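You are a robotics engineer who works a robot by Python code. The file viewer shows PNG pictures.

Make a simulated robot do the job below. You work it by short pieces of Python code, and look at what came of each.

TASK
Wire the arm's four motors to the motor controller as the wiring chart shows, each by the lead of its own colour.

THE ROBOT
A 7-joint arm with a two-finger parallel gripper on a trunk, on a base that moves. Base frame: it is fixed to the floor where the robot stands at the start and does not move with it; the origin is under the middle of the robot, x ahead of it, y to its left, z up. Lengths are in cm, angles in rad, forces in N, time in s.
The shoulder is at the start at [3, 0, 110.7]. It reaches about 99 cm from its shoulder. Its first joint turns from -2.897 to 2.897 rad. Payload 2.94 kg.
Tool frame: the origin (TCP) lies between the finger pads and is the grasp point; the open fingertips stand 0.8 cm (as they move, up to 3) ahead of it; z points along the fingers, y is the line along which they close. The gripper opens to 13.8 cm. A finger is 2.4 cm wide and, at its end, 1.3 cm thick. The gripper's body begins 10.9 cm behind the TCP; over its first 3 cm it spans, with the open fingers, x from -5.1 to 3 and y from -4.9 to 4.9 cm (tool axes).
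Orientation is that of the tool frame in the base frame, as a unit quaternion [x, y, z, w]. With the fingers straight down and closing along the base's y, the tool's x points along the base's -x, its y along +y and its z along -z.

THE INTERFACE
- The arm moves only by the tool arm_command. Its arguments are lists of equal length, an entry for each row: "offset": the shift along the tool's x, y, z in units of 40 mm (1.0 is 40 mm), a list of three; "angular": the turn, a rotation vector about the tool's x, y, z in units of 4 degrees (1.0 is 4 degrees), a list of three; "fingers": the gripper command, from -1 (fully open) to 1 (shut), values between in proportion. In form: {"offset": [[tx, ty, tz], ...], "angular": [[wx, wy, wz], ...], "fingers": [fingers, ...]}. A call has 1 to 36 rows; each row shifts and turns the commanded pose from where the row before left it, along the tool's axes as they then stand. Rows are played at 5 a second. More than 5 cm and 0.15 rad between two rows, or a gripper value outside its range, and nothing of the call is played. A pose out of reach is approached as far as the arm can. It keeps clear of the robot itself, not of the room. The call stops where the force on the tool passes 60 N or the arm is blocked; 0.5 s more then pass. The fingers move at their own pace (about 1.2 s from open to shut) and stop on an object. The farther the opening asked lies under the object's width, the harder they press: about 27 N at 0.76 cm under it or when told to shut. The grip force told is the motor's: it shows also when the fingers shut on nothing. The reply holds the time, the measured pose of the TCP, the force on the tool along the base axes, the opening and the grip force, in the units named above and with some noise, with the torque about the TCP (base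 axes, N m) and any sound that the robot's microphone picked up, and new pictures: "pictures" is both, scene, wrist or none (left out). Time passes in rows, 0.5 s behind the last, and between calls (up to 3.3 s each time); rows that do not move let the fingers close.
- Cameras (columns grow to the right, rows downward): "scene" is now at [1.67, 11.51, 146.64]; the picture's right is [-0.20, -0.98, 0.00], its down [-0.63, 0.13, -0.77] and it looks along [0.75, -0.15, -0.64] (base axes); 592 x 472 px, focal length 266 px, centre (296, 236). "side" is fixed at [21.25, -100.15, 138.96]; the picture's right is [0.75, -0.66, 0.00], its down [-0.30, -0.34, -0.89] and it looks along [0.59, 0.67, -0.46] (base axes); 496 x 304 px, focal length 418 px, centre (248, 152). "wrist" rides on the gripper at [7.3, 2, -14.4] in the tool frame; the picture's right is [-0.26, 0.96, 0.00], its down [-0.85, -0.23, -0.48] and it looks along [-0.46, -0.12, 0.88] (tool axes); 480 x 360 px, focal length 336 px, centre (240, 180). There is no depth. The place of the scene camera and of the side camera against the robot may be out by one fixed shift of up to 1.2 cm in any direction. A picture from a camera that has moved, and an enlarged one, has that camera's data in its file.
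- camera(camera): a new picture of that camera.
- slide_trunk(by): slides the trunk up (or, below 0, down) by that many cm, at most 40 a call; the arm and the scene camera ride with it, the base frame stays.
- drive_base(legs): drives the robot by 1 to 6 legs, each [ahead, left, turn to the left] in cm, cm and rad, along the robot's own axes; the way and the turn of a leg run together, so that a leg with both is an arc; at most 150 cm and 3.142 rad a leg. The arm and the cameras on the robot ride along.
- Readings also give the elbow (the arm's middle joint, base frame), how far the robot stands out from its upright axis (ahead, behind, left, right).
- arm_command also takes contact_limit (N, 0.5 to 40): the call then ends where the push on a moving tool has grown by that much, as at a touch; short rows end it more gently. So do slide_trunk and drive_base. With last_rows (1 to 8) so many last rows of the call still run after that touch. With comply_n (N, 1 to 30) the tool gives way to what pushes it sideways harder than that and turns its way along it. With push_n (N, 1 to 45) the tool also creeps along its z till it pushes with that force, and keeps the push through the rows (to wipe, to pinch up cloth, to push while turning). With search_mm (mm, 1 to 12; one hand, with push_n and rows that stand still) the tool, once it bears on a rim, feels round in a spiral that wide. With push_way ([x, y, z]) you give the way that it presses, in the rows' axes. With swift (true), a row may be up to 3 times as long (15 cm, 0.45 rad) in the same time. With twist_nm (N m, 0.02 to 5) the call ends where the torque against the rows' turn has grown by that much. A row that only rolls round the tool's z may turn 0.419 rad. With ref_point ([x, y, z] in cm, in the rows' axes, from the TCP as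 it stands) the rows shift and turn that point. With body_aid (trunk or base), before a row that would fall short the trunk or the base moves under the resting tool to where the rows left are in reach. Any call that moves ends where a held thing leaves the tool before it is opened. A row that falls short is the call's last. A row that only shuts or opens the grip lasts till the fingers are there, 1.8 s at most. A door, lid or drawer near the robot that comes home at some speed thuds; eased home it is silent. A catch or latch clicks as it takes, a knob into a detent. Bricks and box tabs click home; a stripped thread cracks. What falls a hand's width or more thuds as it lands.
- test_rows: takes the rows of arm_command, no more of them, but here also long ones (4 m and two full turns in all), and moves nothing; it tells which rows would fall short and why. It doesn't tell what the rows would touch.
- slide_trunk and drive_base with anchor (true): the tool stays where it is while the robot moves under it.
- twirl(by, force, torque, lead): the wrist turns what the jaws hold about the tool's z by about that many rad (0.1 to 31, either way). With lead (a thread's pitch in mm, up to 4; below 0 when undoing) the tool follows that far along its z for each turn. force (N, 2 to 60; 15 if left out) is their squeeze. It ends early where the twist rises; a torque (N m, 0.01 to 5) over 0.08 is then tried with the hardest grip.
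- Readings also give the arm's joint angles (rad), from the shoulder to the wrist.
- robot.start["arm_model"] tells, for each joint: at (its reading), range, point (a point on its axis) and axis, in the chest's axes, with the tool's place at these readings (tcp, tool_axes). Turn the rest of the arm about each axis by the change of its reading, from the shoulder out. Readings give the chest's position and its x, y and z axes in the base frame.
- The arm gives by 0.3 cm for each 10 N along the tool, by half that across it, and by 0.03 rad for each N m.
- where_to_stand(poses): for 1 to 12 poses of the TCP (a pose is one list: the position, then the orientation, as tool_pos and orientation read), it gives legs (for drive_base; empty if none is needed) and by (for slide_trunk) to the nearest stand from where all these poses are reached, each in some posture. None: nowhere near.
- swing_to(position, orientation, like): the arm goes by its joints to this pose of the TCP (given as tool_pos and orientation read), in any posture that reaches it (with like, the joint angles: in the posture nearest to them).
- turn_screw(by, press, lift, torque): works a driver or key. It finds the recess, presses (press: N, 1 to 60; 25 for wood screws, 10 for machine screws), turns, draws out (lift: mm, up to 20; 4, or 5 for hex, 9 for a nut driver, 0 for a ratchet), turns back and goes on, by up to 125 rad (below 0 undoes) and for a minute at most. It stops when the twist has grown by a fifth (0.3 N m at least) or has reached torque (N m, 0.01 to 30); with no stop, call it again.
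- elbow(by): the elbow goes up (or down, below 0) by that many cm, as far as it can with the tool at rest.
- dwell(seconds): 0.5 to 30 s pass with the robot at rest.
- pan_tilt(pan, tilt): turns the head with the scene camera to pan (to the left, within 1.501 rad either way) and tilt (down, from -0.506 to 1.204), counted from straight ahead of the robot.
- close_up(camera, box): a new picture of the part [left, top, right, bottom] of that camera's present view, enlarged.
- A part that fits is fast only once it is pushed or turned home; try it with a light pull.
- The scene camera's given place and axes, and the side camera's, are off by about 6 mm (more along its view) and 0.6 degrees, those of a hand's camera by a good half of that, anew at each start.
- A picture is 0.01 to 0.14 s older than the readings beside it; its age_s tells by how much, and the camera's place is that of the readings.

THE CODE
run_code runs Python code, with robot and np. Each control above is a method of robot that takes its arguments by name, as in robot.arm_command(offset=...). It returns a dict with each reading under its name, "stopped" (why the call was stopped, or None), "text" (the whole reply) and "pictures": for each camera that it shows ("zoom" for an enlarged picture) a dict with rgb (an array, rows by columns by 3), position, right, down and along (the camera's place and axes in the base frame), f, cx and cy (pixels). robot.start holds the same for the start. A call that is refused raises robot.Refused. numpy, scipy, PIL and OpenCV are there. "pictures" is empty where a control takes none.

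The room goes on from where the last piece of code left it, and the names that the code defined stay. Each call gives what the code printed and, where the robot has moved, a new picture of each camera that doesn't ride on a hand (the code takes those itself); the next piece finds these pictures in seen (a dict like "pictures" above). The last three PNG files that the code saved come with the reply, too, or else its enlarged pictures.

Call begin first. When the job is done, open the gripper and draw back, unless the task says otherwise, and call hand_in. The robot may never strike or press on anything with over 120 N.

Request:
begin()

```text
The code runs in /workdir/runs/start0.
t: 0.0
tool_pos: [19.15, -28.13, 108.75]
orientation: [0.0, 1.0, -0.001, 0.0]
force: [0.6, 1.4, -0.5]
torque: [-0.02, -0.01, -0.02]
opening: 13.79
grasp_force: 0.0
joint angles: [-0.113, -0.262, -1.004, 2.103, -0.237, 1.19, -0.784]
elbow: [-4.39, -3.85, 145.93]
trunk travel left (down, up): [-32.7, 12.7]
robot x, y, heading: [-0.15, -0.11, -0.001]
stands out: [28.3, 28.3, 28.3, 37.4]
chest position: [0.0, 0.03, 110.7]
chest axes: [[1.0, 0.0, 0.0], [0.0, 1.0, 0.0], [0.0, 0.0, 1.0]]
head pan, tilt: [-0.202, 0.698]
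at 0 s; pictures: scene, side
```

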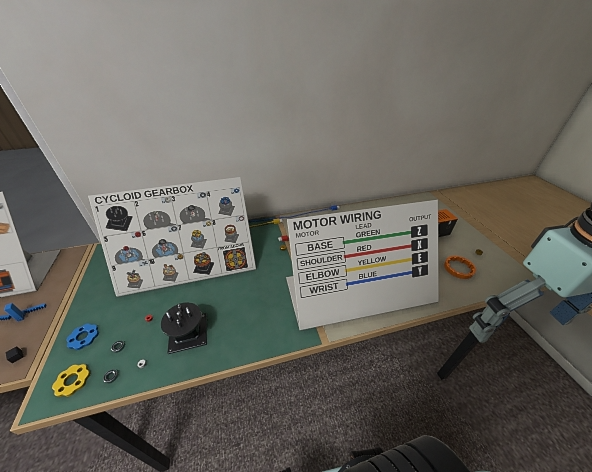

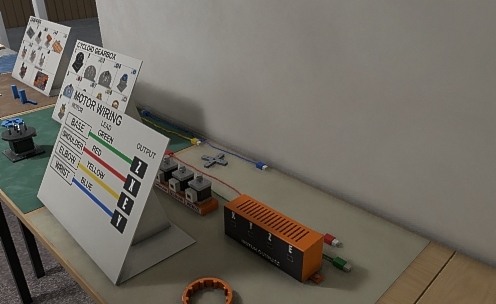

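```python
print(robot.start.keys())
print(robot.start['text'])
print(robot.start['arm_model'])
from PIL import Image
def sv(p,name):
    Image.fromarray(np.asarray(p['rgb']).astype('uint8')).save(name)
r=robot.close_up(camera='scene',box=[270,180,470,340]); sv(r['pictures']['zoom'],'a.png')
r=robot.close_up(camera='side',box=[120,90,290,230]); sv(r['pictures']['zoom'],'b.png')
r=robot.close_up(camera='side',box=[200,170,380,300]); sv(r['pictures']['zoom'],'c.png')
print({k:v for k,v in r['pictures']['zoom'].items() if k!='rgb'}, r['pictures']['zoom']['rgb'].shape)
```

```text
dict_keys(['stopped', 'text', 't', 'tool_pos', 'orientation', 'force', 'torque', 'opening', 'grasp_force', 'joint angles', 'elbow', 'trunk travel left (down, up)', 'robot x, y, heading', 'stands out', 'chest position', 'chest axes', 'head pan, tilt', 'pictures', 'arm_model'])
t: 0.0
tool_pos: [19.15, -28.13, 108.75]
orientation: [0.0, 1.0, -0.001, 0.0]
force: [0.6, 1.4, -0.5]
torque: [-0.02, -0.01, -0.02]
opening: 13.79
grasp_force: 0.0
joint angles: [-0.113, -0.262, -1.004, 2.103, -0.237, 1.19, -0.784]
elbow: [-4.39, -3.85, 145.93]
trunk travel left (down, up): [-32.7, 12.7]
robot x, y, heading: [-0.15, -0.11, -0.001]
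stands out: [28.3, 28.3, 28.3, 37.4]
chest position: [0.0, 0.03, 110.7]
chest axes: [[1.0, 0.0, 0.0], [0.0, 1.0, 0.0], [0.0, 0.0, 1.0]]
head pan, tilt: [-0.202, 0.698]
{'at': [-0.11432, -0.26128, -1.00287, 2.1033, -0.23667, 1.19101, -0.78365], 'range': [[-2.86234, 2.86234], [-1.46608, 2.05949], [-2.56563, 2.56563], [0.03491, 2.56563], [-2.86234, 2.86234], [-2.00713, 2.00713], [-3.00197, 3.00197]], 'point': [[3.0, 0.0, -14.0], [3.0, 0.0, 0.0], [0.23, -0.32, 10.43], [-4.14, -3.72, 35.25], [3.53, -12.5, 34.19], [19.19, -28.11, 25.37], [19.19, -28.11, 18.37]], 'axis': [[0.0, 0.0, -1.0], [-0.114, 0.9935, 0.0], [-0.2566, -0.0295, 0.9661], [0.7478, 0.6272, 0.2178], [0.6578, -0.6556, -0.3707], [0.7059, 0.7083, 0.0], [0.0001, -0.0001, -1.0]], 'slides': [False, False, False, False, False, False, False], 'tcp': [19.19, -28.11, -1.83], 'tool_axes': [[-1.0, 0.0002, -0.0001], [0.0002, 1.0, -0.0001], [0.0001, -0.0001, -1.0]]}
{'position': array([  21.25, -100.15,  138.96]), 'right': array([ 0.7483, -0.6633,  0.    ]), 'down': array([-0.302 , -0.3407, -0.8903]), 'along': array([ 0.5906,  0.6663, -0.4553]), 'f': 976.6, 'cx': 149.8, 'cy': -42.1, 'age_s': 0.03} (304, 496, 3)
at 0 s; pictures: a.png, b.png, c.png
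```

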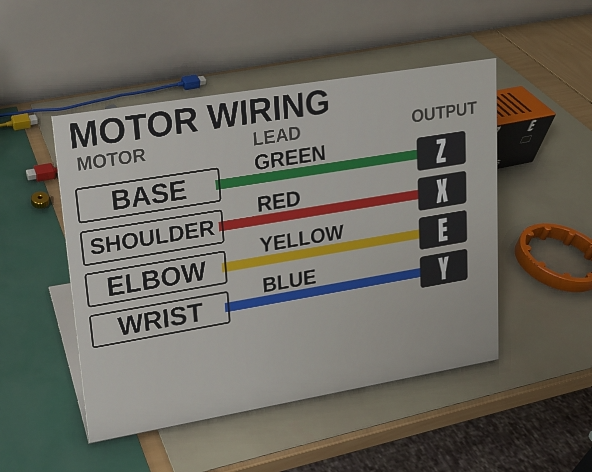

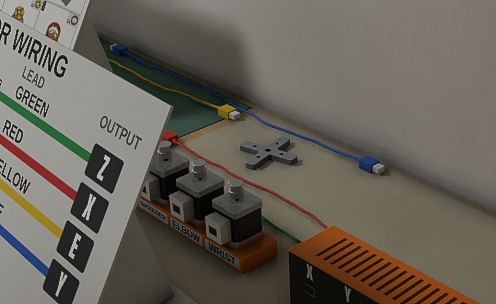

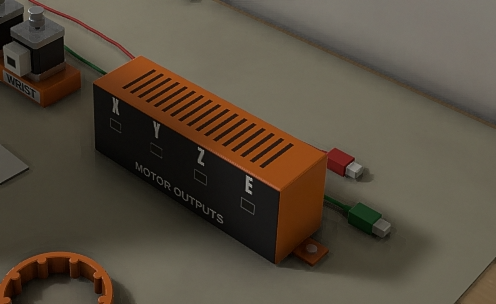

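```python
import cv2
from scipy.spatial.transform import Rotation as Rot
np.set_printoptions(precision=3,suppress=True,linewidth=160)
def ray(p,u,v):
    d=np.array(p['along'])+(u-p['cx'])/p['f']*np.array(p['right'])+(v-p['cy'])/p['f']*np.array(p['down'])
    return np.array(p['position'],float),d/np.linalg.norm(d)
def onz(p,u,v,z):
    o,d=ray(p,u,v); return o+d*(z-o[2])/d[2]
def proj(p,X):
    X=np.array(X,float)-np.array(p['position'])
    z=X@np.array(p['along'])
    return np.array([p['cx']+p['f']*(X@np.array(p['right']))/z,p['cy']+p['f']*(X@np.array(p['down']))/z]).T
def tri(obs):
    A=np.zeros((3,3));b=np.zeros(3);rs=[]
    for p,u,v in obs:
        o,d=ray(p,u,v);M=np.eye(3)-np.outer(d,d);A+=M;b+=M@o;rs.append((o,M))
    X=np.linalg.solve(A,b)
    return X,[float(np.linalg.norm(M@(X-o))) for o,M in rs]
S0=robot.start['pictures']['scene'];D0=robot.start['pictures']['side']
for n,a,b in [('chart TR',(437,199.5),(169,139)),('chart BR',(438.5,302),(116,285)),('chart TL',(287,218),(77,80)),('chart BL',(299.5,330),(38,196)),('blue plug',(334,207.5),(261,165)),('ring',(460,267),(207,295)),('ctl top',(459,217),(305,247))]:
    print(n,tri([(S0,*a),(D0,*b)]))
r=robot.camera(camera='wrist'); sv(r['pictures']['wrist'],'a.png')
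print({k:v for k,v in r['pictures']['wrist'].items() if k!='rgb'})
```

```text
chart TR (array([ 55.806, -39.682, 106.747]), [0.012521975250568447, 0.012521975250557024])
chart BR (array([ 40.986, -39.873,  80.6  ]), [0.6062781186107806, 0.6062781186107776])
chart TL (array([ 55.684,   2.803, 107.366]), [0.5148398507945878, 0.5148398507945836])
chart BL (array([40.389,  2.681, 80.172]), [0.386196596752291, 0.38619659675229834])
blue plug (array([ 93.465, -24.317,  81.329]), [0.05629019737372383, 0.056290197373702326])
ring (array([ 51.475, -54.414,  81.937]), [0.716185451777161, 0.7161854517771704])
ctl top (array([ 67.597, -62.941,  89.503]), [0.41424942869988196, 0.4142494286999135])
{'position': array([ 11.89, -26.15, 123.14]), 'right': array([ 0.262,  0.965, -0.   ]), 'down': array([ 0.85 , -0.23 ,  0.474]), 'along': array([ 0.458, -0.124, -0.88 ]), 'f': 335.6, 'cx': 240.0, 'cy': 180.0, 'age_s': 0.017}
at 0 s; pictures: a.png
```

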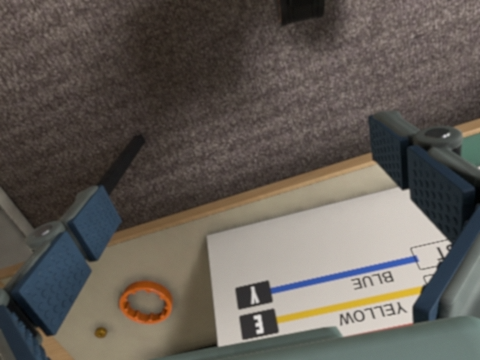

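```python
ST={'f':-1.0,'r':robot.start}
def upd(r):
    if 'tool_pos' in r: ST['r']=r
    return r
def pose():
    r=ST['r']; return np.array(r['tool_pos'],float),Rot.from_quat(r['orientation'])
def fw(w): return float(np.clip(1-2*w/13.8,-1,1))
def mkrows(wps,step=3.0,astep=0.12,f=None,start=None):
    p,R=start if start is not None else pose()
    off=[];ang=[]
    for p1,R1 in wps:
        p1=p if p1 is None else np.array(p1,float); R1=R if R1 is None else R1
        rv=(R.inv()*R1).as_rotvec()
        n=max(1,int(np.ceil(max(np.linalg.norm(p1-p)/step,np.linalg.norm(rv)/astep)-1e-6)))
        for i in range(n):
            Ri=R*Rot.from_rotvec(rv*i/n)
            off.append((Ri.inv().apply((p1-p)/n)/4).tolist()); ang.append((rv/n/np.radians(4)).tolist())
        p,R=p1,R1
    f=ST['f'] if f is None else f
    return dict(offset=off,angular=ang,fingers=[f]*len(off))
def brief(r):
    print('t',r['t'],'pos',r['tool_pos'],'q',r['orientation'],'F',r['force'],'T',r['torque'],'open',r['opening'],'gf',r['grasp_force'],'stop',r['stopped'])
    known=('t:','tool_pos','orientation','force:','torque:','opening','grasp_force','joint angles','elbow','trunk travel','robot x','stands out','chest','head pan')
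    ex=[l for l in r['text'].split('\n') if not l.startswith(known)]
    if ex: print('   ',ex)
def go(wps,step=3.0,astep=0.12,f=None,quiet=False,**kw):
    rows=mkrows(wps,step,astep,f)
    if f is not None: ST['f']=f
    n=len(rows['offset'])
    for i in range(0,n,36):
        r=upd(robot.arm_command(**{k:v[i:i+36] for k,v in rows.items()},**kw))
        if r['stopped']: break
    if not quiet or r['stopped']: brief(r)
    return r
def test(wps):
    rows=mkrows(wps,step=20,astep=0.6)
    r=robot.test_rows(**rows); print(r['text']); return r
def wrist(name=None):
    r=robot.camera(camera='wrist'); p=r['pictures']['wrist']
    if name: sv(p,name)
    return p
def zoom(cam,box,name=None):
    r=robot.close_up(camera=cam,box=[int(b) for b in box]); p=r['pictures']['zoom']
    if name: sv(p,name)
    return p
RD=Rot.from_quat([0,1,0,0])
def Rz(a): return Rot.from_euler('z',a,degrees=True)
def Ry(a): return Rot.from_euler('y',a,degrees=True)
def Rx(a): return Rot.from_euler('x',a,degrees=True)
r=upd(robot.slide_trunk(by=12)); print(r['text'])
test([([60,-30,122],Ry(15)*RD)])
```

```text
t: 2.0
tool_pos: [19.07, -28.05, 120.76]
orientation: [0.0, 1.0, -0.001, 0.0]
force: [0.7, 0.1, -0.2]
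torque: [0.0, 0.02, -0.03]
opening: 13.79
grasp_force: 0.1
joint angles: [-0.112, -0.26, -1.002, 2.105, -0.236, 1.189, -0.785]
elbow: [-4.27, -3.72, 157.95]
trunk travel left (down, up): [-44.7, 0.7]
robot x, y, heading: [-0.15, -0.11, -0.001]
stands out: [28.3, 28.3, 28.3, 37.4]
chest position: [0.03, 0.07, 122.57]
chest axes: [[1.0, 0.0, 0.0001], [0.0, 1.0, 0.0], [-0.0001, 0.0, 1.0]]
head pan, tilt: [-0.202, 0.698]
would fall short: row 3 (row 3: joint 6 at its end (1 is at the shoulder); short by 4.1 cm and 0.035 rad; no clear posture reaches the last pose from here; it does with the base 20.0 cm ahead and 0.0 to the left; it does with the tool turned by [0.0, -0.524, 0.0] rad about the base axes; with body_aid the robot looks for a place from which the rows are in reach)
at 2 s; pictures: scene, side
```

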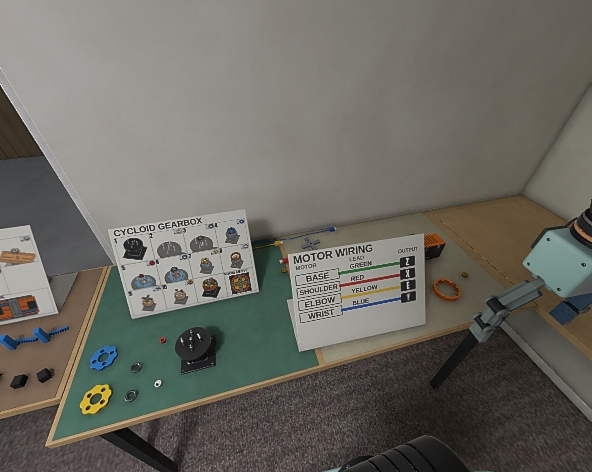

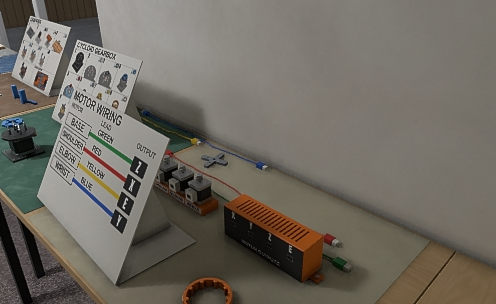

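```python
r=upd(robot.pan_tilt(pan=-0.6,tilt=1.2)); sv(r['pictures']['scene'],'a.png'); S1=r['pictures']['scene']
r=upd(robot.pan_tilt(pan=0.4,tilt=1.2)); sv(r['pictures']['scene'],'b.png'); S2=r['pictures']['scene']
r=upd(robot.pan_tilt(pan=-0.3,tilt=0.75))
q=[0,1,0,0]
for P in [[93,-24,81],[70,-20,83],[65,-55,83],[80,-65,81],[90,20,81]]:
    print(P,robot.where_to_stand(poses=[P+q])['text'])
print(onz(S0,12,432,80),onz(S0,330,345,80),onz(S0,470,308,80),onz(S0,530,176,80),onz(S0,250,218,80))
```

```text
[93, -24, 81] legs: [[37.5, -22.5, 0.0]]
by: -40.0
[70, -20, 83] legs: [[15.0, 0.0, 0.0]]
by: 0.0
[65, -55, 83] legs: [[22.5, -15.0, 0.0]]
by: 0.0
[80, -65, 81] legs: [[22.5, -52.5, 0.0]]
by: -10.0
[90, 20, 81] legs: [[37.5, 7.5, 0.0], [0.0, 0.0, 0.262]]
by: -40.0
[29.409 65.915 80.   ] [34.238 -4.267 80.   ] [ 36.872 -48.008  80.   ] [ 103.041 -136.373   80.   ] [95.005 12.19  80.   ]
at 6 s; pictures: scene, side, a.png, b.png
```

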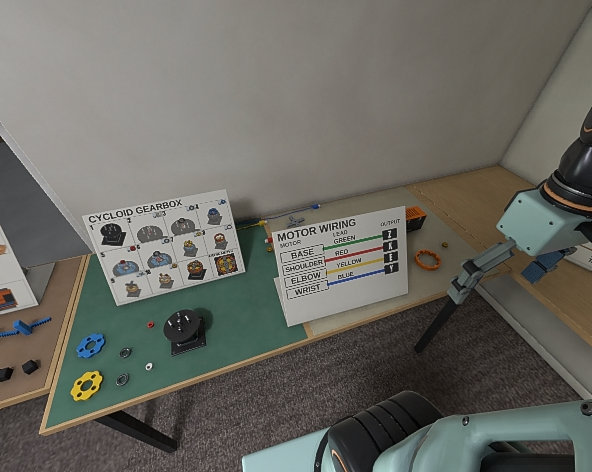

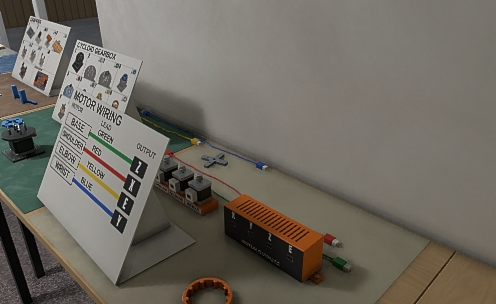

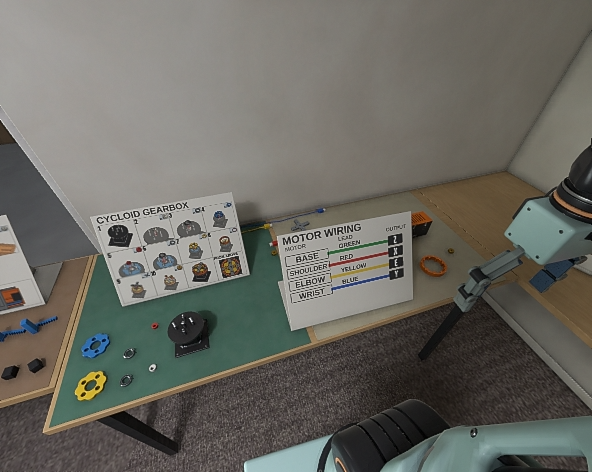

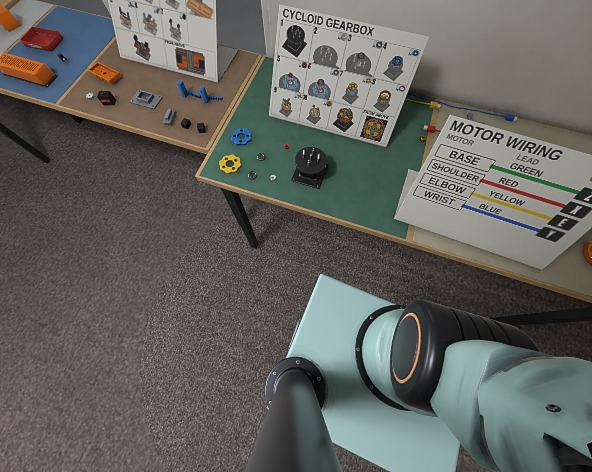

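```python
print({k:v for k,v in S1.items() if k!='rgb'}); print({k:v for k,v in S2.items() if k!='rgb'})
print(ST['r']['text'])
for z in (108.6,104,100,96): print(z,onz(S2,321,275,z),onz(S2,287,355,z),onz(S2,459,440,z),onz(S1,246,462,z))
print('legs',onz(S2,254,247,0),onz(S0,168,470,0),onz(S0,443,378,0))
r=upd(robot.pan_tilt(pan=0.0,tilt=1.2)); print(r['text'])
```

```text
{'position': array([  1.25,  11.13, 158.05]), 'right': array([-0.248, -0.969,  0.   ]), 'down': array([-0.666,  0.171, -0.726]), 'along': array([ 0.704, -0.18 , -0.688]), 'f': 266.5, 'cx': 296.0, 'cy': 236.0, 'age_s': 0.023}
{'position': array([ -2.25,  15.92, 154.5 ]), 'right': array([ 0.389, -0.921,  0.   ]), 'down': array([-0.859, -0.362, -0.362]), 'along': array([ 0.334,  0.141, -0.932]), 'f': 266.5, 'cx': 296.0, 'cy': 236.0, 'age_s': 0.014}
t: 6.0
tool_pos: [19.23, -28.16, 120.78]
orientation: [0.0, 1.0, -0.001, 0.0]
force: [-0.4, -0.9, -0.7]
torque: [-0.03, -0.05, 0.0]
opening: 13.79
grasp_force: 0.0
joint angles: [-0.112, -0.26, -1.0, 2.103, -0.236, 1.19, -0.784]
elbow: [-4.27, -3.72, 157.95]
trunk travel left (down, up): [-44.7, 0.7]
robot x, y, heading: [-0.15, -0.11, -0.001]
stands out: [28.3, 28.3, 28.3, 37.4]
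chest position: [0.04, 0.07, 122.57]
chest axes: [[1.0, 0.0, 0.0], [0.0, 1.0, 0.0], [0.0, 0.0, 1.0]]
head pan, tilt: [-0.272, 0.77]
108.6 [  9.151  15.984 108.6  ] [ -4.881  16.351 108.6  ] [ -5.509 -10.644 108.6  ] [  8.275  16.679 108.6  ]
104 [ 10.293  15.991 104.   ] [ -5.145  16.394 104.   ] [ -5.836 -13.306 104.   ] [  8.929  17.196 104.   ]
100 [ 11.287  15.996 100.   ] [ -5.374  16.432 100.   ] [ -6.12  -15.621 100.   ] [  9.497  17.644 100.   ]
96 [12.28  16.002 96.   ] [-5.603 16.47  96.   ] [ -6.404 -17.936  96.   ] [10.066 18.093 96.   ]
legs [36.454 60.149  0.   ] [34.49  59.422  0.   ] [ 44.074 -75.79    0.   ]
t: 7.2
tool_pos: [19.23, -28.16, 120.78]
orientation: [0.0, 1.0, -0.001, 0.0]
force: [0.2, -0.1, -0.1]
torque: [0.01, -0.02, 0.03]
opening: 13.79
grasp_force: 0.1
joint angles: [-0.112, -0.26, -1.0, 2.103, -0.236, 1.19, -0.784]
elbow: [-4.27, -3.72, 157.95]
trunk travel left (down, up): [-44.7, 0.7]
robot x, y, heading: [-0.15, -0.11, -0.001]
stands out: [28.3, 28.3, 28.3, 37.4]
chest position: [0.04, 0.07, 122.57]
chest axes: [[1.0, 0.0, 0.0], [0.0, 1.0, 0.0], [0.0, 0.0, 1.0]]
head pan, tilt: [0.0, 1.199]
at 7 s; pictures: scene, side
```

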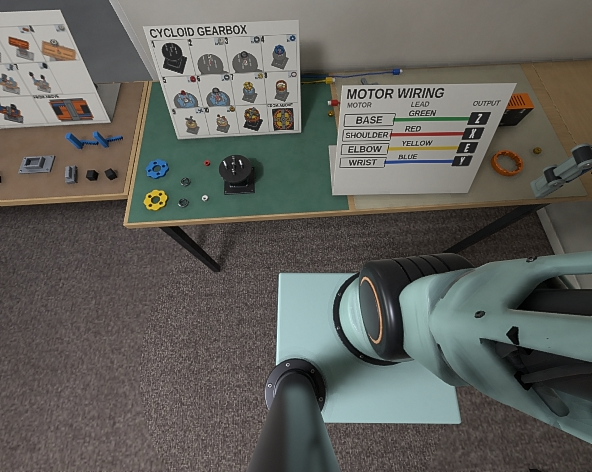

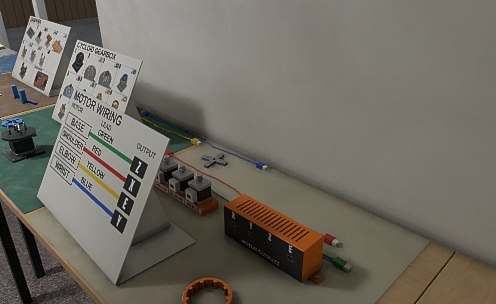

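```python
AM=robot.start['arm_model']
def fk(q,chest=None):
    # returns joint points, tcp, R in chest frame (or base frame with chest=(pos,axes))
    Rc=np.eye(3);tc=np.zeros(3);pts=[];axs=[]
    for i in range(7):
        a=np.array(AM['axis'][i],float);a/=np.linalg.norm(a);p=np.array(AM['point'][i],float)
        pts.append(Rc@p+tc);axs.append(Rc@a)
        Ri=Rot.from_rotvec(a*(q[i]-AM['at'][i])).as_matrix()
        tc=Rc@(p-Ri@p)+tc;Rc=Rc@Ri
    tcp=Rc@np.array(AM['tcp'])+tc;R=Rc@np.array(AM['tool_axes']).T
    pts=np.array(pts);axs=np.array(axs)
    if chest is not None:
        C=np.array(chest[1]).T;c=np.array(chest[0])
        pts=pts@C.T+c;tcp=C@tcp+c;R=C@R;axs=axs@C.T
    return pts,tcp,R,axs
def chest(): return (ST['r']['chest position'],ST['r']['chest axes'])
r=upd(robot.drive_base(legs=[[17,-20,0]])); print(r['text'])
print(fk(r['joint angles'],chest())[:3])
```

```text
t: 9.7
tool_pos: [36.15, -48.0, 120.85]
orientation: [0.0, 1.0, -0.001, 0.0]
force: [-0.6, 0.0, -0.2]
torque: [-0.01, 0.02, -0.01]
opening: 13.79
grasp_force: 0.0
joint angles: [-0.112, -0.26, -1.0, 2.103, -0.236, 1.192, -0.784]
elbow: [12.68, -23.48, 157.89]
trunk travel left (down, up): [-44.7, 0.7]
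robot x, y, heading: [16.68, -19.85, 0.001]
stands out: [28.3, 28.3, 28.3, 37.4]
chest position: [16.92, -19.77, 122.64]
chest axes: [[1.0, 0.0, 0.0002], [0.0, 1.0, -0.0003], [-0.0002, 0.0003, 1.0]]
head pan, tilt: [0.0, 1.199]
(array([[ 19.923, -19.774, 108.641],
       [ 19.92 , -19.77 , 122.641],
       [ 17.16 , -20.079, 133.074],
       [ 12.817, -23.452, 157.902],
       [ 20.489, -32.23 , 156.848],
       [ 36.148, -47.846, 148.038],
       [ 36.141, -47.848, 141.038]]), array([ 36.119, -47.854, 120.838]), array([[-1.   , -0.   , -0.001],
       [-0.   ,  1.   , -0.   ],
       [ 0.001, -0.   , -1.   ]]))
at 10 s; pictures: scene, side
```

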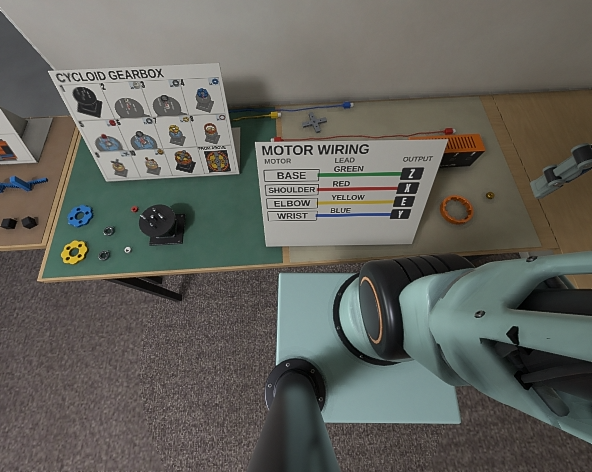

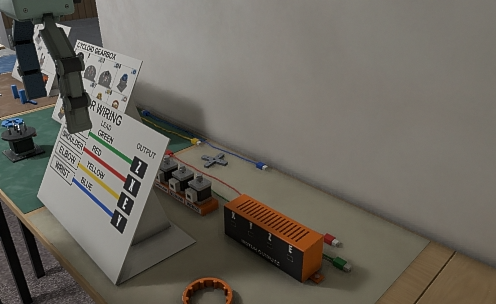

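```python
test([([68,-48,117],RD)])
r=go([([68,-48,117],RD)]); print(r['joint angles'],r['elbow'])
W1=wrist('a.png')
```

```text
every row is in reach
t 12.4 pos [68.12, -48.13, 116.93] q [0.002, 1.0, 0.0, -0.001] F [-0.4, -0.2, 0.8] T [0.02, 0.0, -0.02] open 13.79 gf 0.1 stop None
    ["joints allow a turn about the tool's z of: [4.189, -2.443]"]
[0.026, 0.67, -0.822, 1.342, 0.483, 1.337, -0.85] [44.06, -22.93, 149.71]
at 12 s; pictures: scene, side, a.png
```

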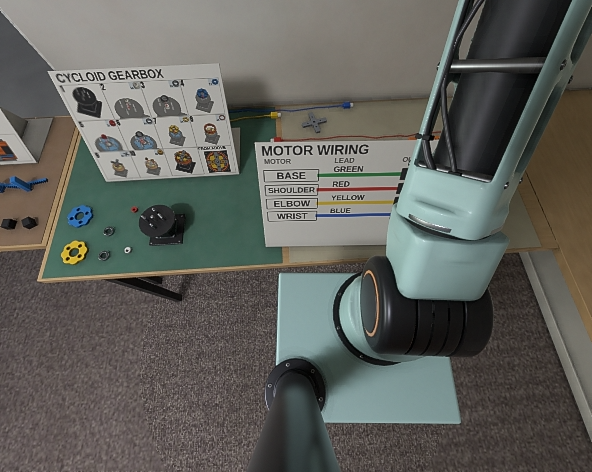

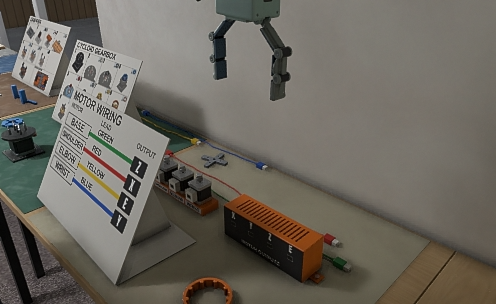

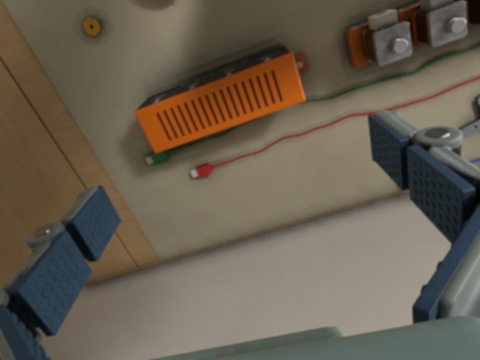

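```python
def ortho(p,z,xr,yr,s=12,name=None,grid=5,gain=1.0):
    # picture: up = +x, left = +y
    H=int((xr[1]-xr[0])*s);W=int((yr[1]-yr[0])*s)
    xs=xr[1]-(np.arange(H)+.5)/s; ys=yr[1]-(np.arange(W)+.5)/s
    X,Y=np.meshgrid(xs,ys,indexing='ij')
    P=np.stack([X,Y,np.full_like(X,z)],-1).reshape(-1,3)
    uv=proj(p,P).reshape(H,W,2).astype(np.float32)-0.5
    im=cv2.remap(np.asarray(p['rgb']).astype('uint8'),uv[...,0],uv[...,1],cv2.INTER_CUBIC)
    im=np.clip(im.astype(float)*gain,0,255).astype('uint8')
    if grid:
        ov=im.copy()
        for x in np.arange(np.ceil(xr[0]/grid)*grid,xr[1],grid):
            v=int((xr[1]-x)*s);cv2.line(ov,(0,v),(W,v),(0,255,255),1);cv2.putText(im,'%g'%x,(2,v-2),0,0.4,(255,255,0),1);cv2.putText(ov,'%g'%x,(2,v-2),0,0.4,(255,255,0),1)
        for y in np.arange(np.ceil(yr[0]/grid)*grid,yr[1],grid):
            u=int((yr[1]-y)*s);cv2.line(ov,(u,0),(u,H),(0,255,255),1);cv2.putText(im,'%g'%y,(u+2,12),0,0.4,(255,255,0),1);cv2.putText(ov,'%g'%y,(u+2,12),0,0.4,(255,255,0),1)
        im=cv2.addWeighted(im,0.75,ov,0.25,0)
    if name: Image.fromarray(im).save(name)
    return im
r=go([([68,-22,117],RD)]); W2=wrist()
r=go([([68,4,117],RD)]); W3=wrist(); print(r['joint angles'],r['elbow'])
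ortho(W1,80.5,(52,100),(-75,-15),14,'a.png')
ortho(W2,80.5,(52,100),(-50,10),14,'b.png')
ortho(W3,80.5,(52,100),(-22,38),14,'c.png')
```

```text
t 14.7 pos [67.89, -21.87, 117.07] q [-0.003, 1.0, 0.002, 0.0] F [-1.0, 0.0, -0.4] T [0.06, -0.02, 0.01] open 13.79 gf 0.2 stop None
    ["joints allow a turn about the tool's z of: [3.84, -2.967]"]
t 16.9 pos [67.91, 4.03, 117.0] q [0.001, 1.0, -0.004, 0.001] F [0.1, 0.3, 0.1] T [0.07, 0.0, -0.02] open 13.79 gf 0.1 stop None
    ["joints allow a turn about the tool's z of: [3.142, -3.491]"]
[-0.983, 0.59, -0.778, 1.442, 0.412, 1.281, 0.175] [34.18, -2.6, 151.47]
at 17 s; pictures: scene, side, a.png, b.png, c.png
```

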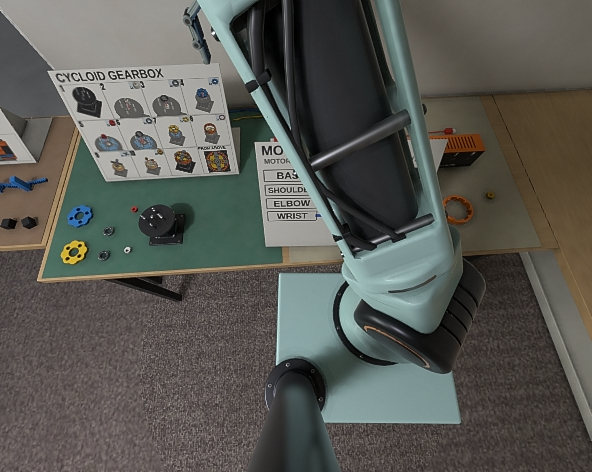

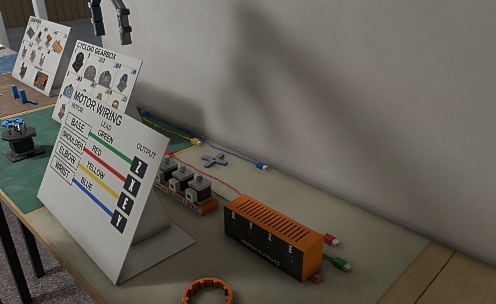

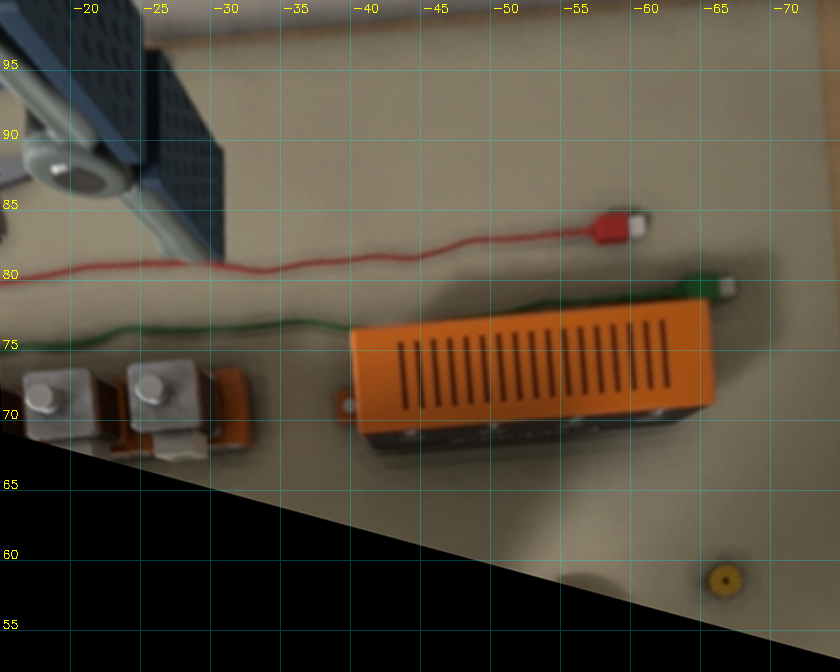

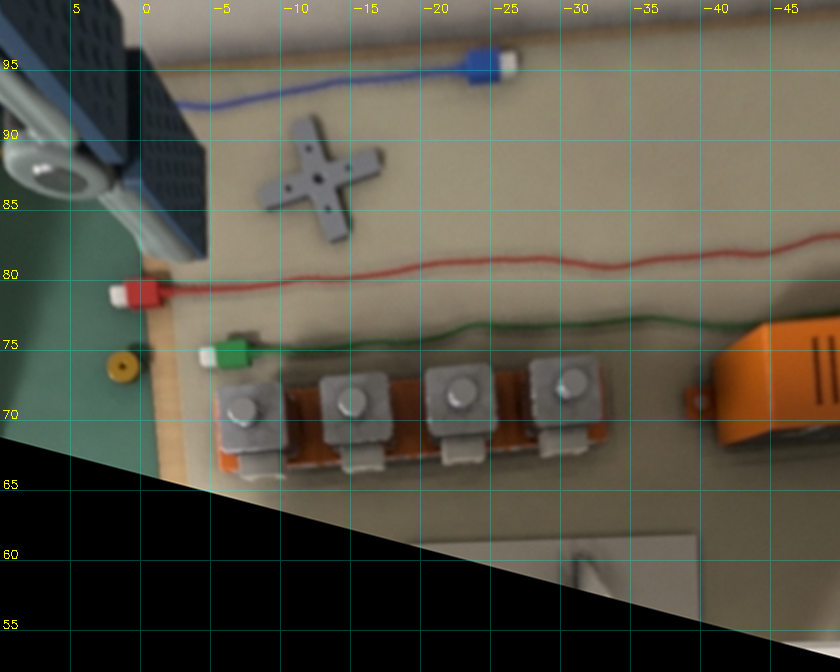

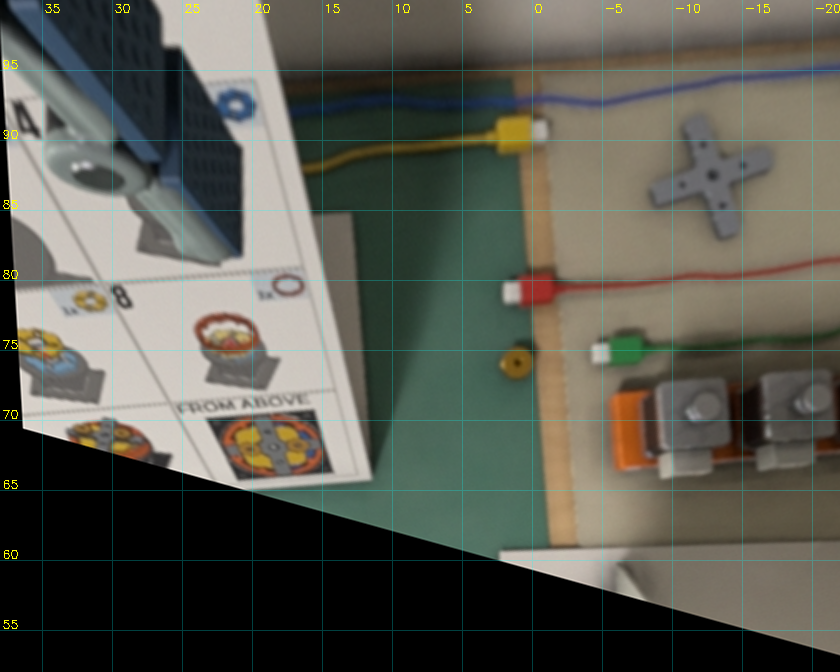

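```python
Z1=zoom('side',[150,160,232,211],'a.png')
Z2=zoom('side',[222,200,312,280],'b.png')
Z3=zoom('side',[300,225,382,276],'c.png')
print(Z1['f'],Z2['f'],Z3['f'])
```

```text
2489.3 1586.9 2489.3
at 17 s; pictures: a.png, b.png, c.png
```

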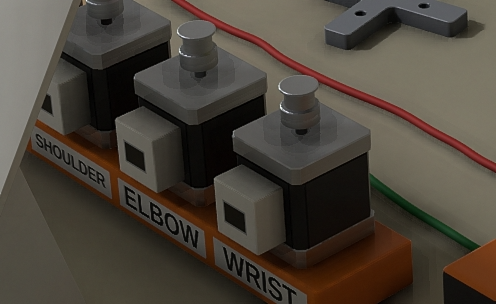

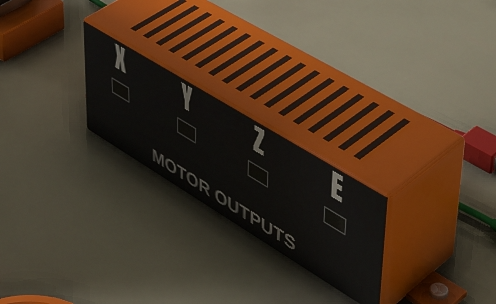

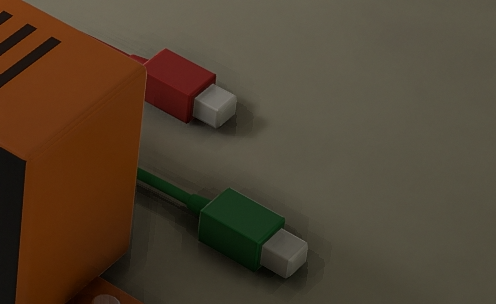

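```python
r=go([([66,-52,117],RD)],f=fw(2.0))
r=go([([66,-55,100],RD)]); print(r['joint angles'],r['elbow'])
D=robot.camera(camera='side')['pictures']['side']
u,v=proj(D,pose()[0]);print(u,v)
Z1=zoom('side',[u-110,v-150,u+110,v+30],'a.png')
Z2=zoom('side',[u-41,v-30,u+41,v+21],'b.png')
W4=wrist('c.png')
```

```text
t 21.1 pos [66.1, -52.25, 116.85] q [0.0, 1.0, 0.004, 0.0] F [0.0, -0.2, 0.2] T [0.0, -0.01, -0.06] open 2.03 gf 0.0 stop None
    ["joints allow a turn about the tool's z of: [4.189, -2.269]"]
t 22.7 pos [65.94, -54.88, 99.82] q [0.001, 1.0, 0.0, -0.002] F [-0.8, 0.1, 0.3] T [-0.02, -0.01, 0.0] open 2.03 gf 0.1 stop None
    ["joints allow a turn about the tool's z of: [4.363, -2.967]"]
[0.211, 0.913, -0.71, 1.435, 0.642, 1.035, -1.059] [49.09, -28.33, 142.6]
267.16782289629947 185.27466738207775
at 23 s; pictures: scene, side, a.png, b.png, c.png
```

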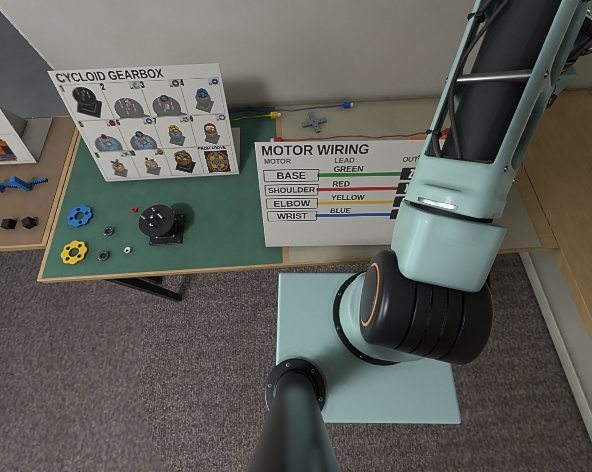

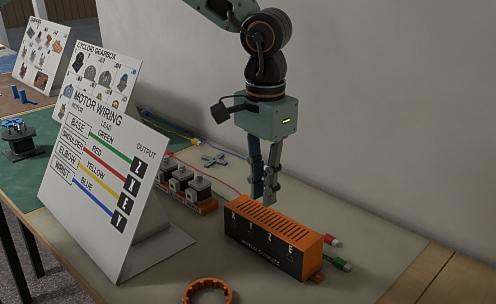

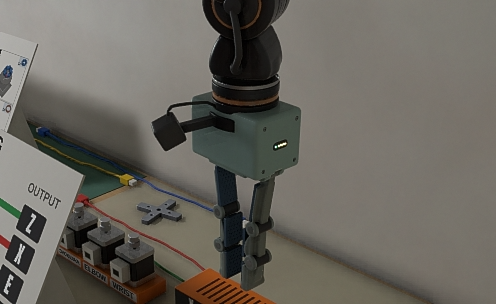

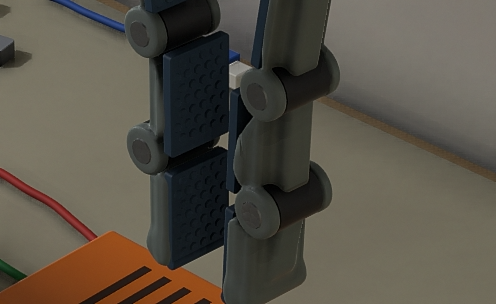

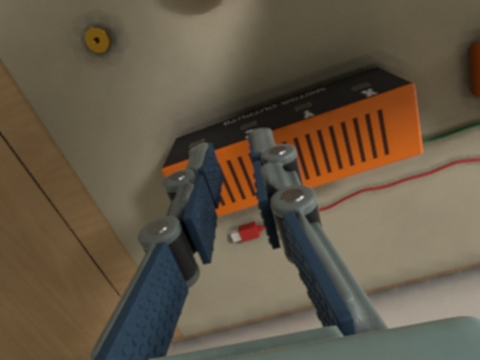

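```python
def mosaic(cam='wrist',k=2):
    W,H={'wrist':(480,360),'side':(496,304),'scene':(592,472)}[cam]
    tiles=[];ps=[]
    for j in range(k):
        row=[]
        for i in range(k):
            p=zoom(cam,[i*W//k,j*H//k,(i+1)*W//k,(j+1)*H//k]);row.append(p['rgb']);ps.append(p)
        tiles.append(np.hstack(row))
    P=dict(ps[0]);P['rgb']=np.vstack(tiles)
    for key in('position','right','down','along'):P[key]=np.mean([p[key] for p in ps],0)
    P['all']=np.array([p['position'] for p in ps])
    return P
M0=mosaic(); sv(M0,'a.png'); print({k:v for k,v in M0.items() if k!='rgb'})
ZF=zoom('wrist',[160,100,320,220],'b.png')
CAL=[]
for P,R in [([66,-58,102],RD),([68,-62,102],Rz(50)*RD),([72,-58,102],Rz(100)*RD)]:
    test([(P,R)])
```

```text
{'position': array([ 58.7, -53. , 114.2]), 'right': array([ 0.265,  0.964, -0.002]), 'down': array([ 0.85 , -0.232,  0.474]), 'along': array([ 0.456, -0.127, -0.881]), 'f': 671.2, 'cx': 480.0, 'cy': 360.0, 'age_s': 0.021, 'all': array([[ 58.7, -53. , 114.2],
       [ 58.7, -53. , 114.2],
       [ 58.7, -53. , 114.2],
       [ 58.7, -53. , 114.2]])}
every row is in reach
every row is in reach
every row is in reach
at 23 s; pictures: scene, side, a.png, b.png
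```

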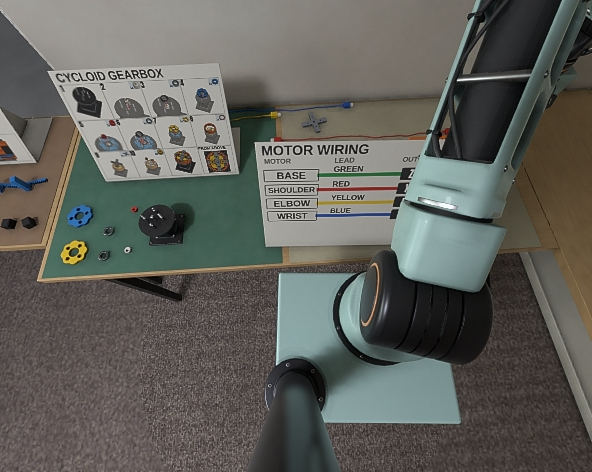

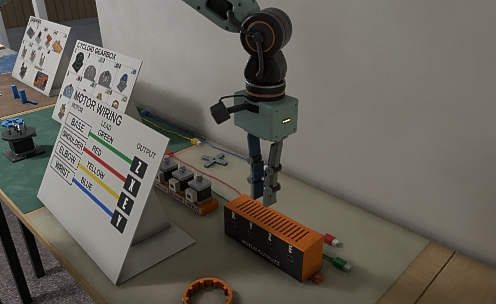

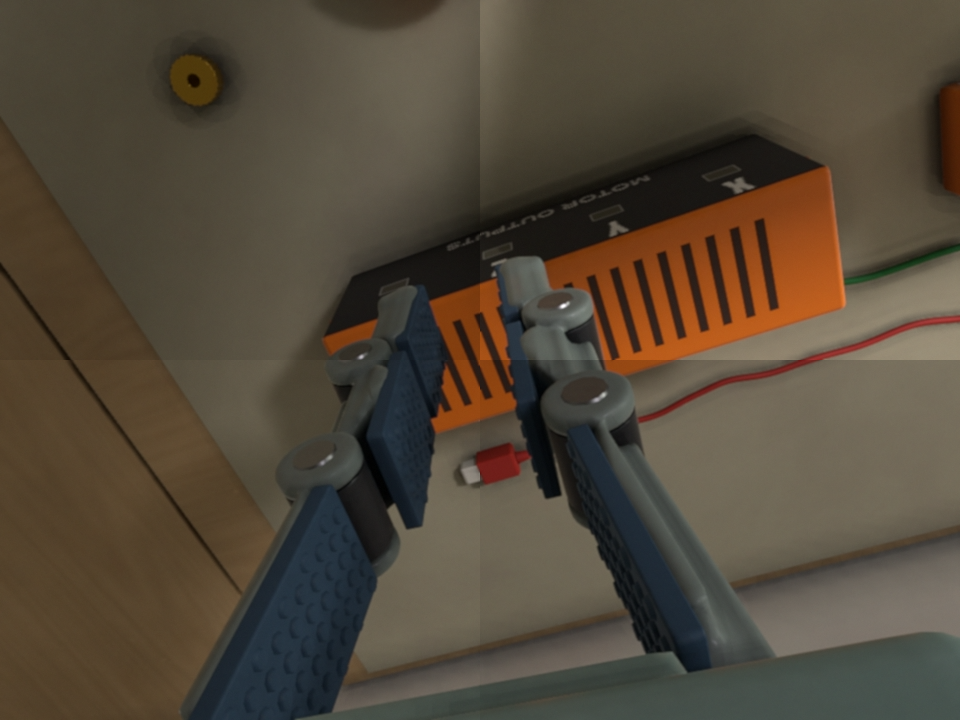

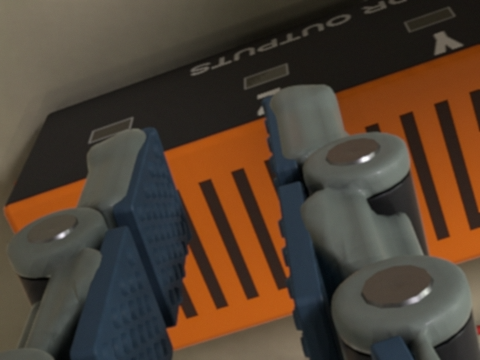

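```python
def avgpose(n=4):
    ps=[];cs=[];ax=[];qs=[]
    for i in range(n):
        r=upd(robot.dwell(seconds=0.5));p=robot.camera(camera='wrist')['pictures']['wrist']
        ps.append(r['tool_pos']);cs.append(p['position']);ax.append([p['right'],p['down'],p['along']]);qs.append(r['orientation'])
    A=np.mean(ax,0).T;U,_,Vt=np.linalg.svd(A);A=U@Vt
    r=dict(ST['r']);r['tool_pos']=np.mean(ps,0).round(3).tolist();ST['r']=r
    return np.mean(ps,0),Rot.from_quat(qs).mean(),np.mean(cs,0),A
def look(k=2,n=4):
    tp,tR,c,A=avgpose(n);P=mosaic('wrist',k)
    P.update(position=c,right=A[:,0],down=A[:,1],along=A[:,2],tp=tp,tR=tR,opening=ST['r']['opening']);return P
go([([66,-56,103],RD)],f=-1)
SD=[]
for P,R in [([66,-54,103],RD),([70,-57,102],Rz(50)*RD),([72,-56,102],Rz(100)*RD),([74,-52,102],Rz(150)*RD),([70,-50,106],Rz(-45)*RD),([70,-50,106],Rz(-90)*RD),([68,-56,101],Ry(-20)*RD),([70,-56,101],Rx(20)*Rz(30)*RD),([66,-54,114],RD)]:
    t=robot.test_rows(**mkrows([(P,R)],20,0.6))['text']
    if 'every row' not in t: print(P,t); continue
    r=go([(P,R)],quiet=True)
    CAL.append(look()); SD.append(mosaic('side',2)); print(CAL[-1]['tp'],r['joint angles'])
ims=[cv2.resize(c['rgb'],(480,360),interpolation=cv2.INTER_AREA) for c in CAL]
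while len(ims)%3: ims.append(ims[0]*0)
Image.fromarray(np.vstack([np.hstack(ims[i:i+3]) for i in range(0,len(ims),3)])).save('a.png')
ims=[c['rgb'][:450,300:800] for c in SD]
while len(ims)%3: ims.append(ims[0]*0)
Image.fromarray(np.vstack([np.hstack(ims[i:i+3]) for i in range(0,len(ims),3)])).save('b.png')
```

```text
t 23.8 pos [66.04, -56.01, 102.92] q [-0.003, 1.0, -0.001, 0.001] F [0.0, 0.4, -0.2] T [0.01, 0.01, -0.01] open 13.78 gf 0.0 stop None
    ["joints allow a turn about the tool's z of: [4.363, -2.793]"]
[ 66.02 -54.05 103.29] [0.169, 0.857, -0.754, 1.449, 0.627, 1.08, -1.044]
[ 70.002 -56.95  101.92 ] [0.351, 0.949, -0.543, 1.19, 0.485, 1.129, -1.782]
[ 72.025 -55.98  101.85 ] [0.414, 0.948, -0.37, 1.121, 0.325, 1.134, -2.529]
[ 73.923 -51.977 102.07 ] [0.693, 0.904, 0.286, 1.175, -0.251, 1.089, -3.021]
[70, -50, 106] would fall short: row 1, 2, 3, 4, 5 (row 1: joint 7 at its end (1 is at the shoulder); short by 0.2 cm and 0.105 rad; another posture of the arm reaches the last pose; with body_aid the robot looks for a place from which the rows are in reach)
[70, -50, 106] would fall short: row 1, 2, 3, 4 (row 1: joint 7 at its end (1 is at the shoulder); short by 0.1 cm and 0.052 rad; another posture of the arm reaches the last pose; with body_aid the robot looks for a place from which the rows are in reach)
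[ 68.06 -56.03 101.15] [0.705, 0.684, -0.065, 1.656, 0.508, 0.6, -1.14]
[ 69.985 -56.037 100.8  ] [0.73, 1.108, -0.021, 0.826, 0.271, 1.459, -1.33]
[ 65.892 -53.917 114.09 ] [0.466, 0.613, -0.274, 1.333, 0.171, 1.215, -0.749]
at 53 s; pictures: scene, side, a.png, b.png
```

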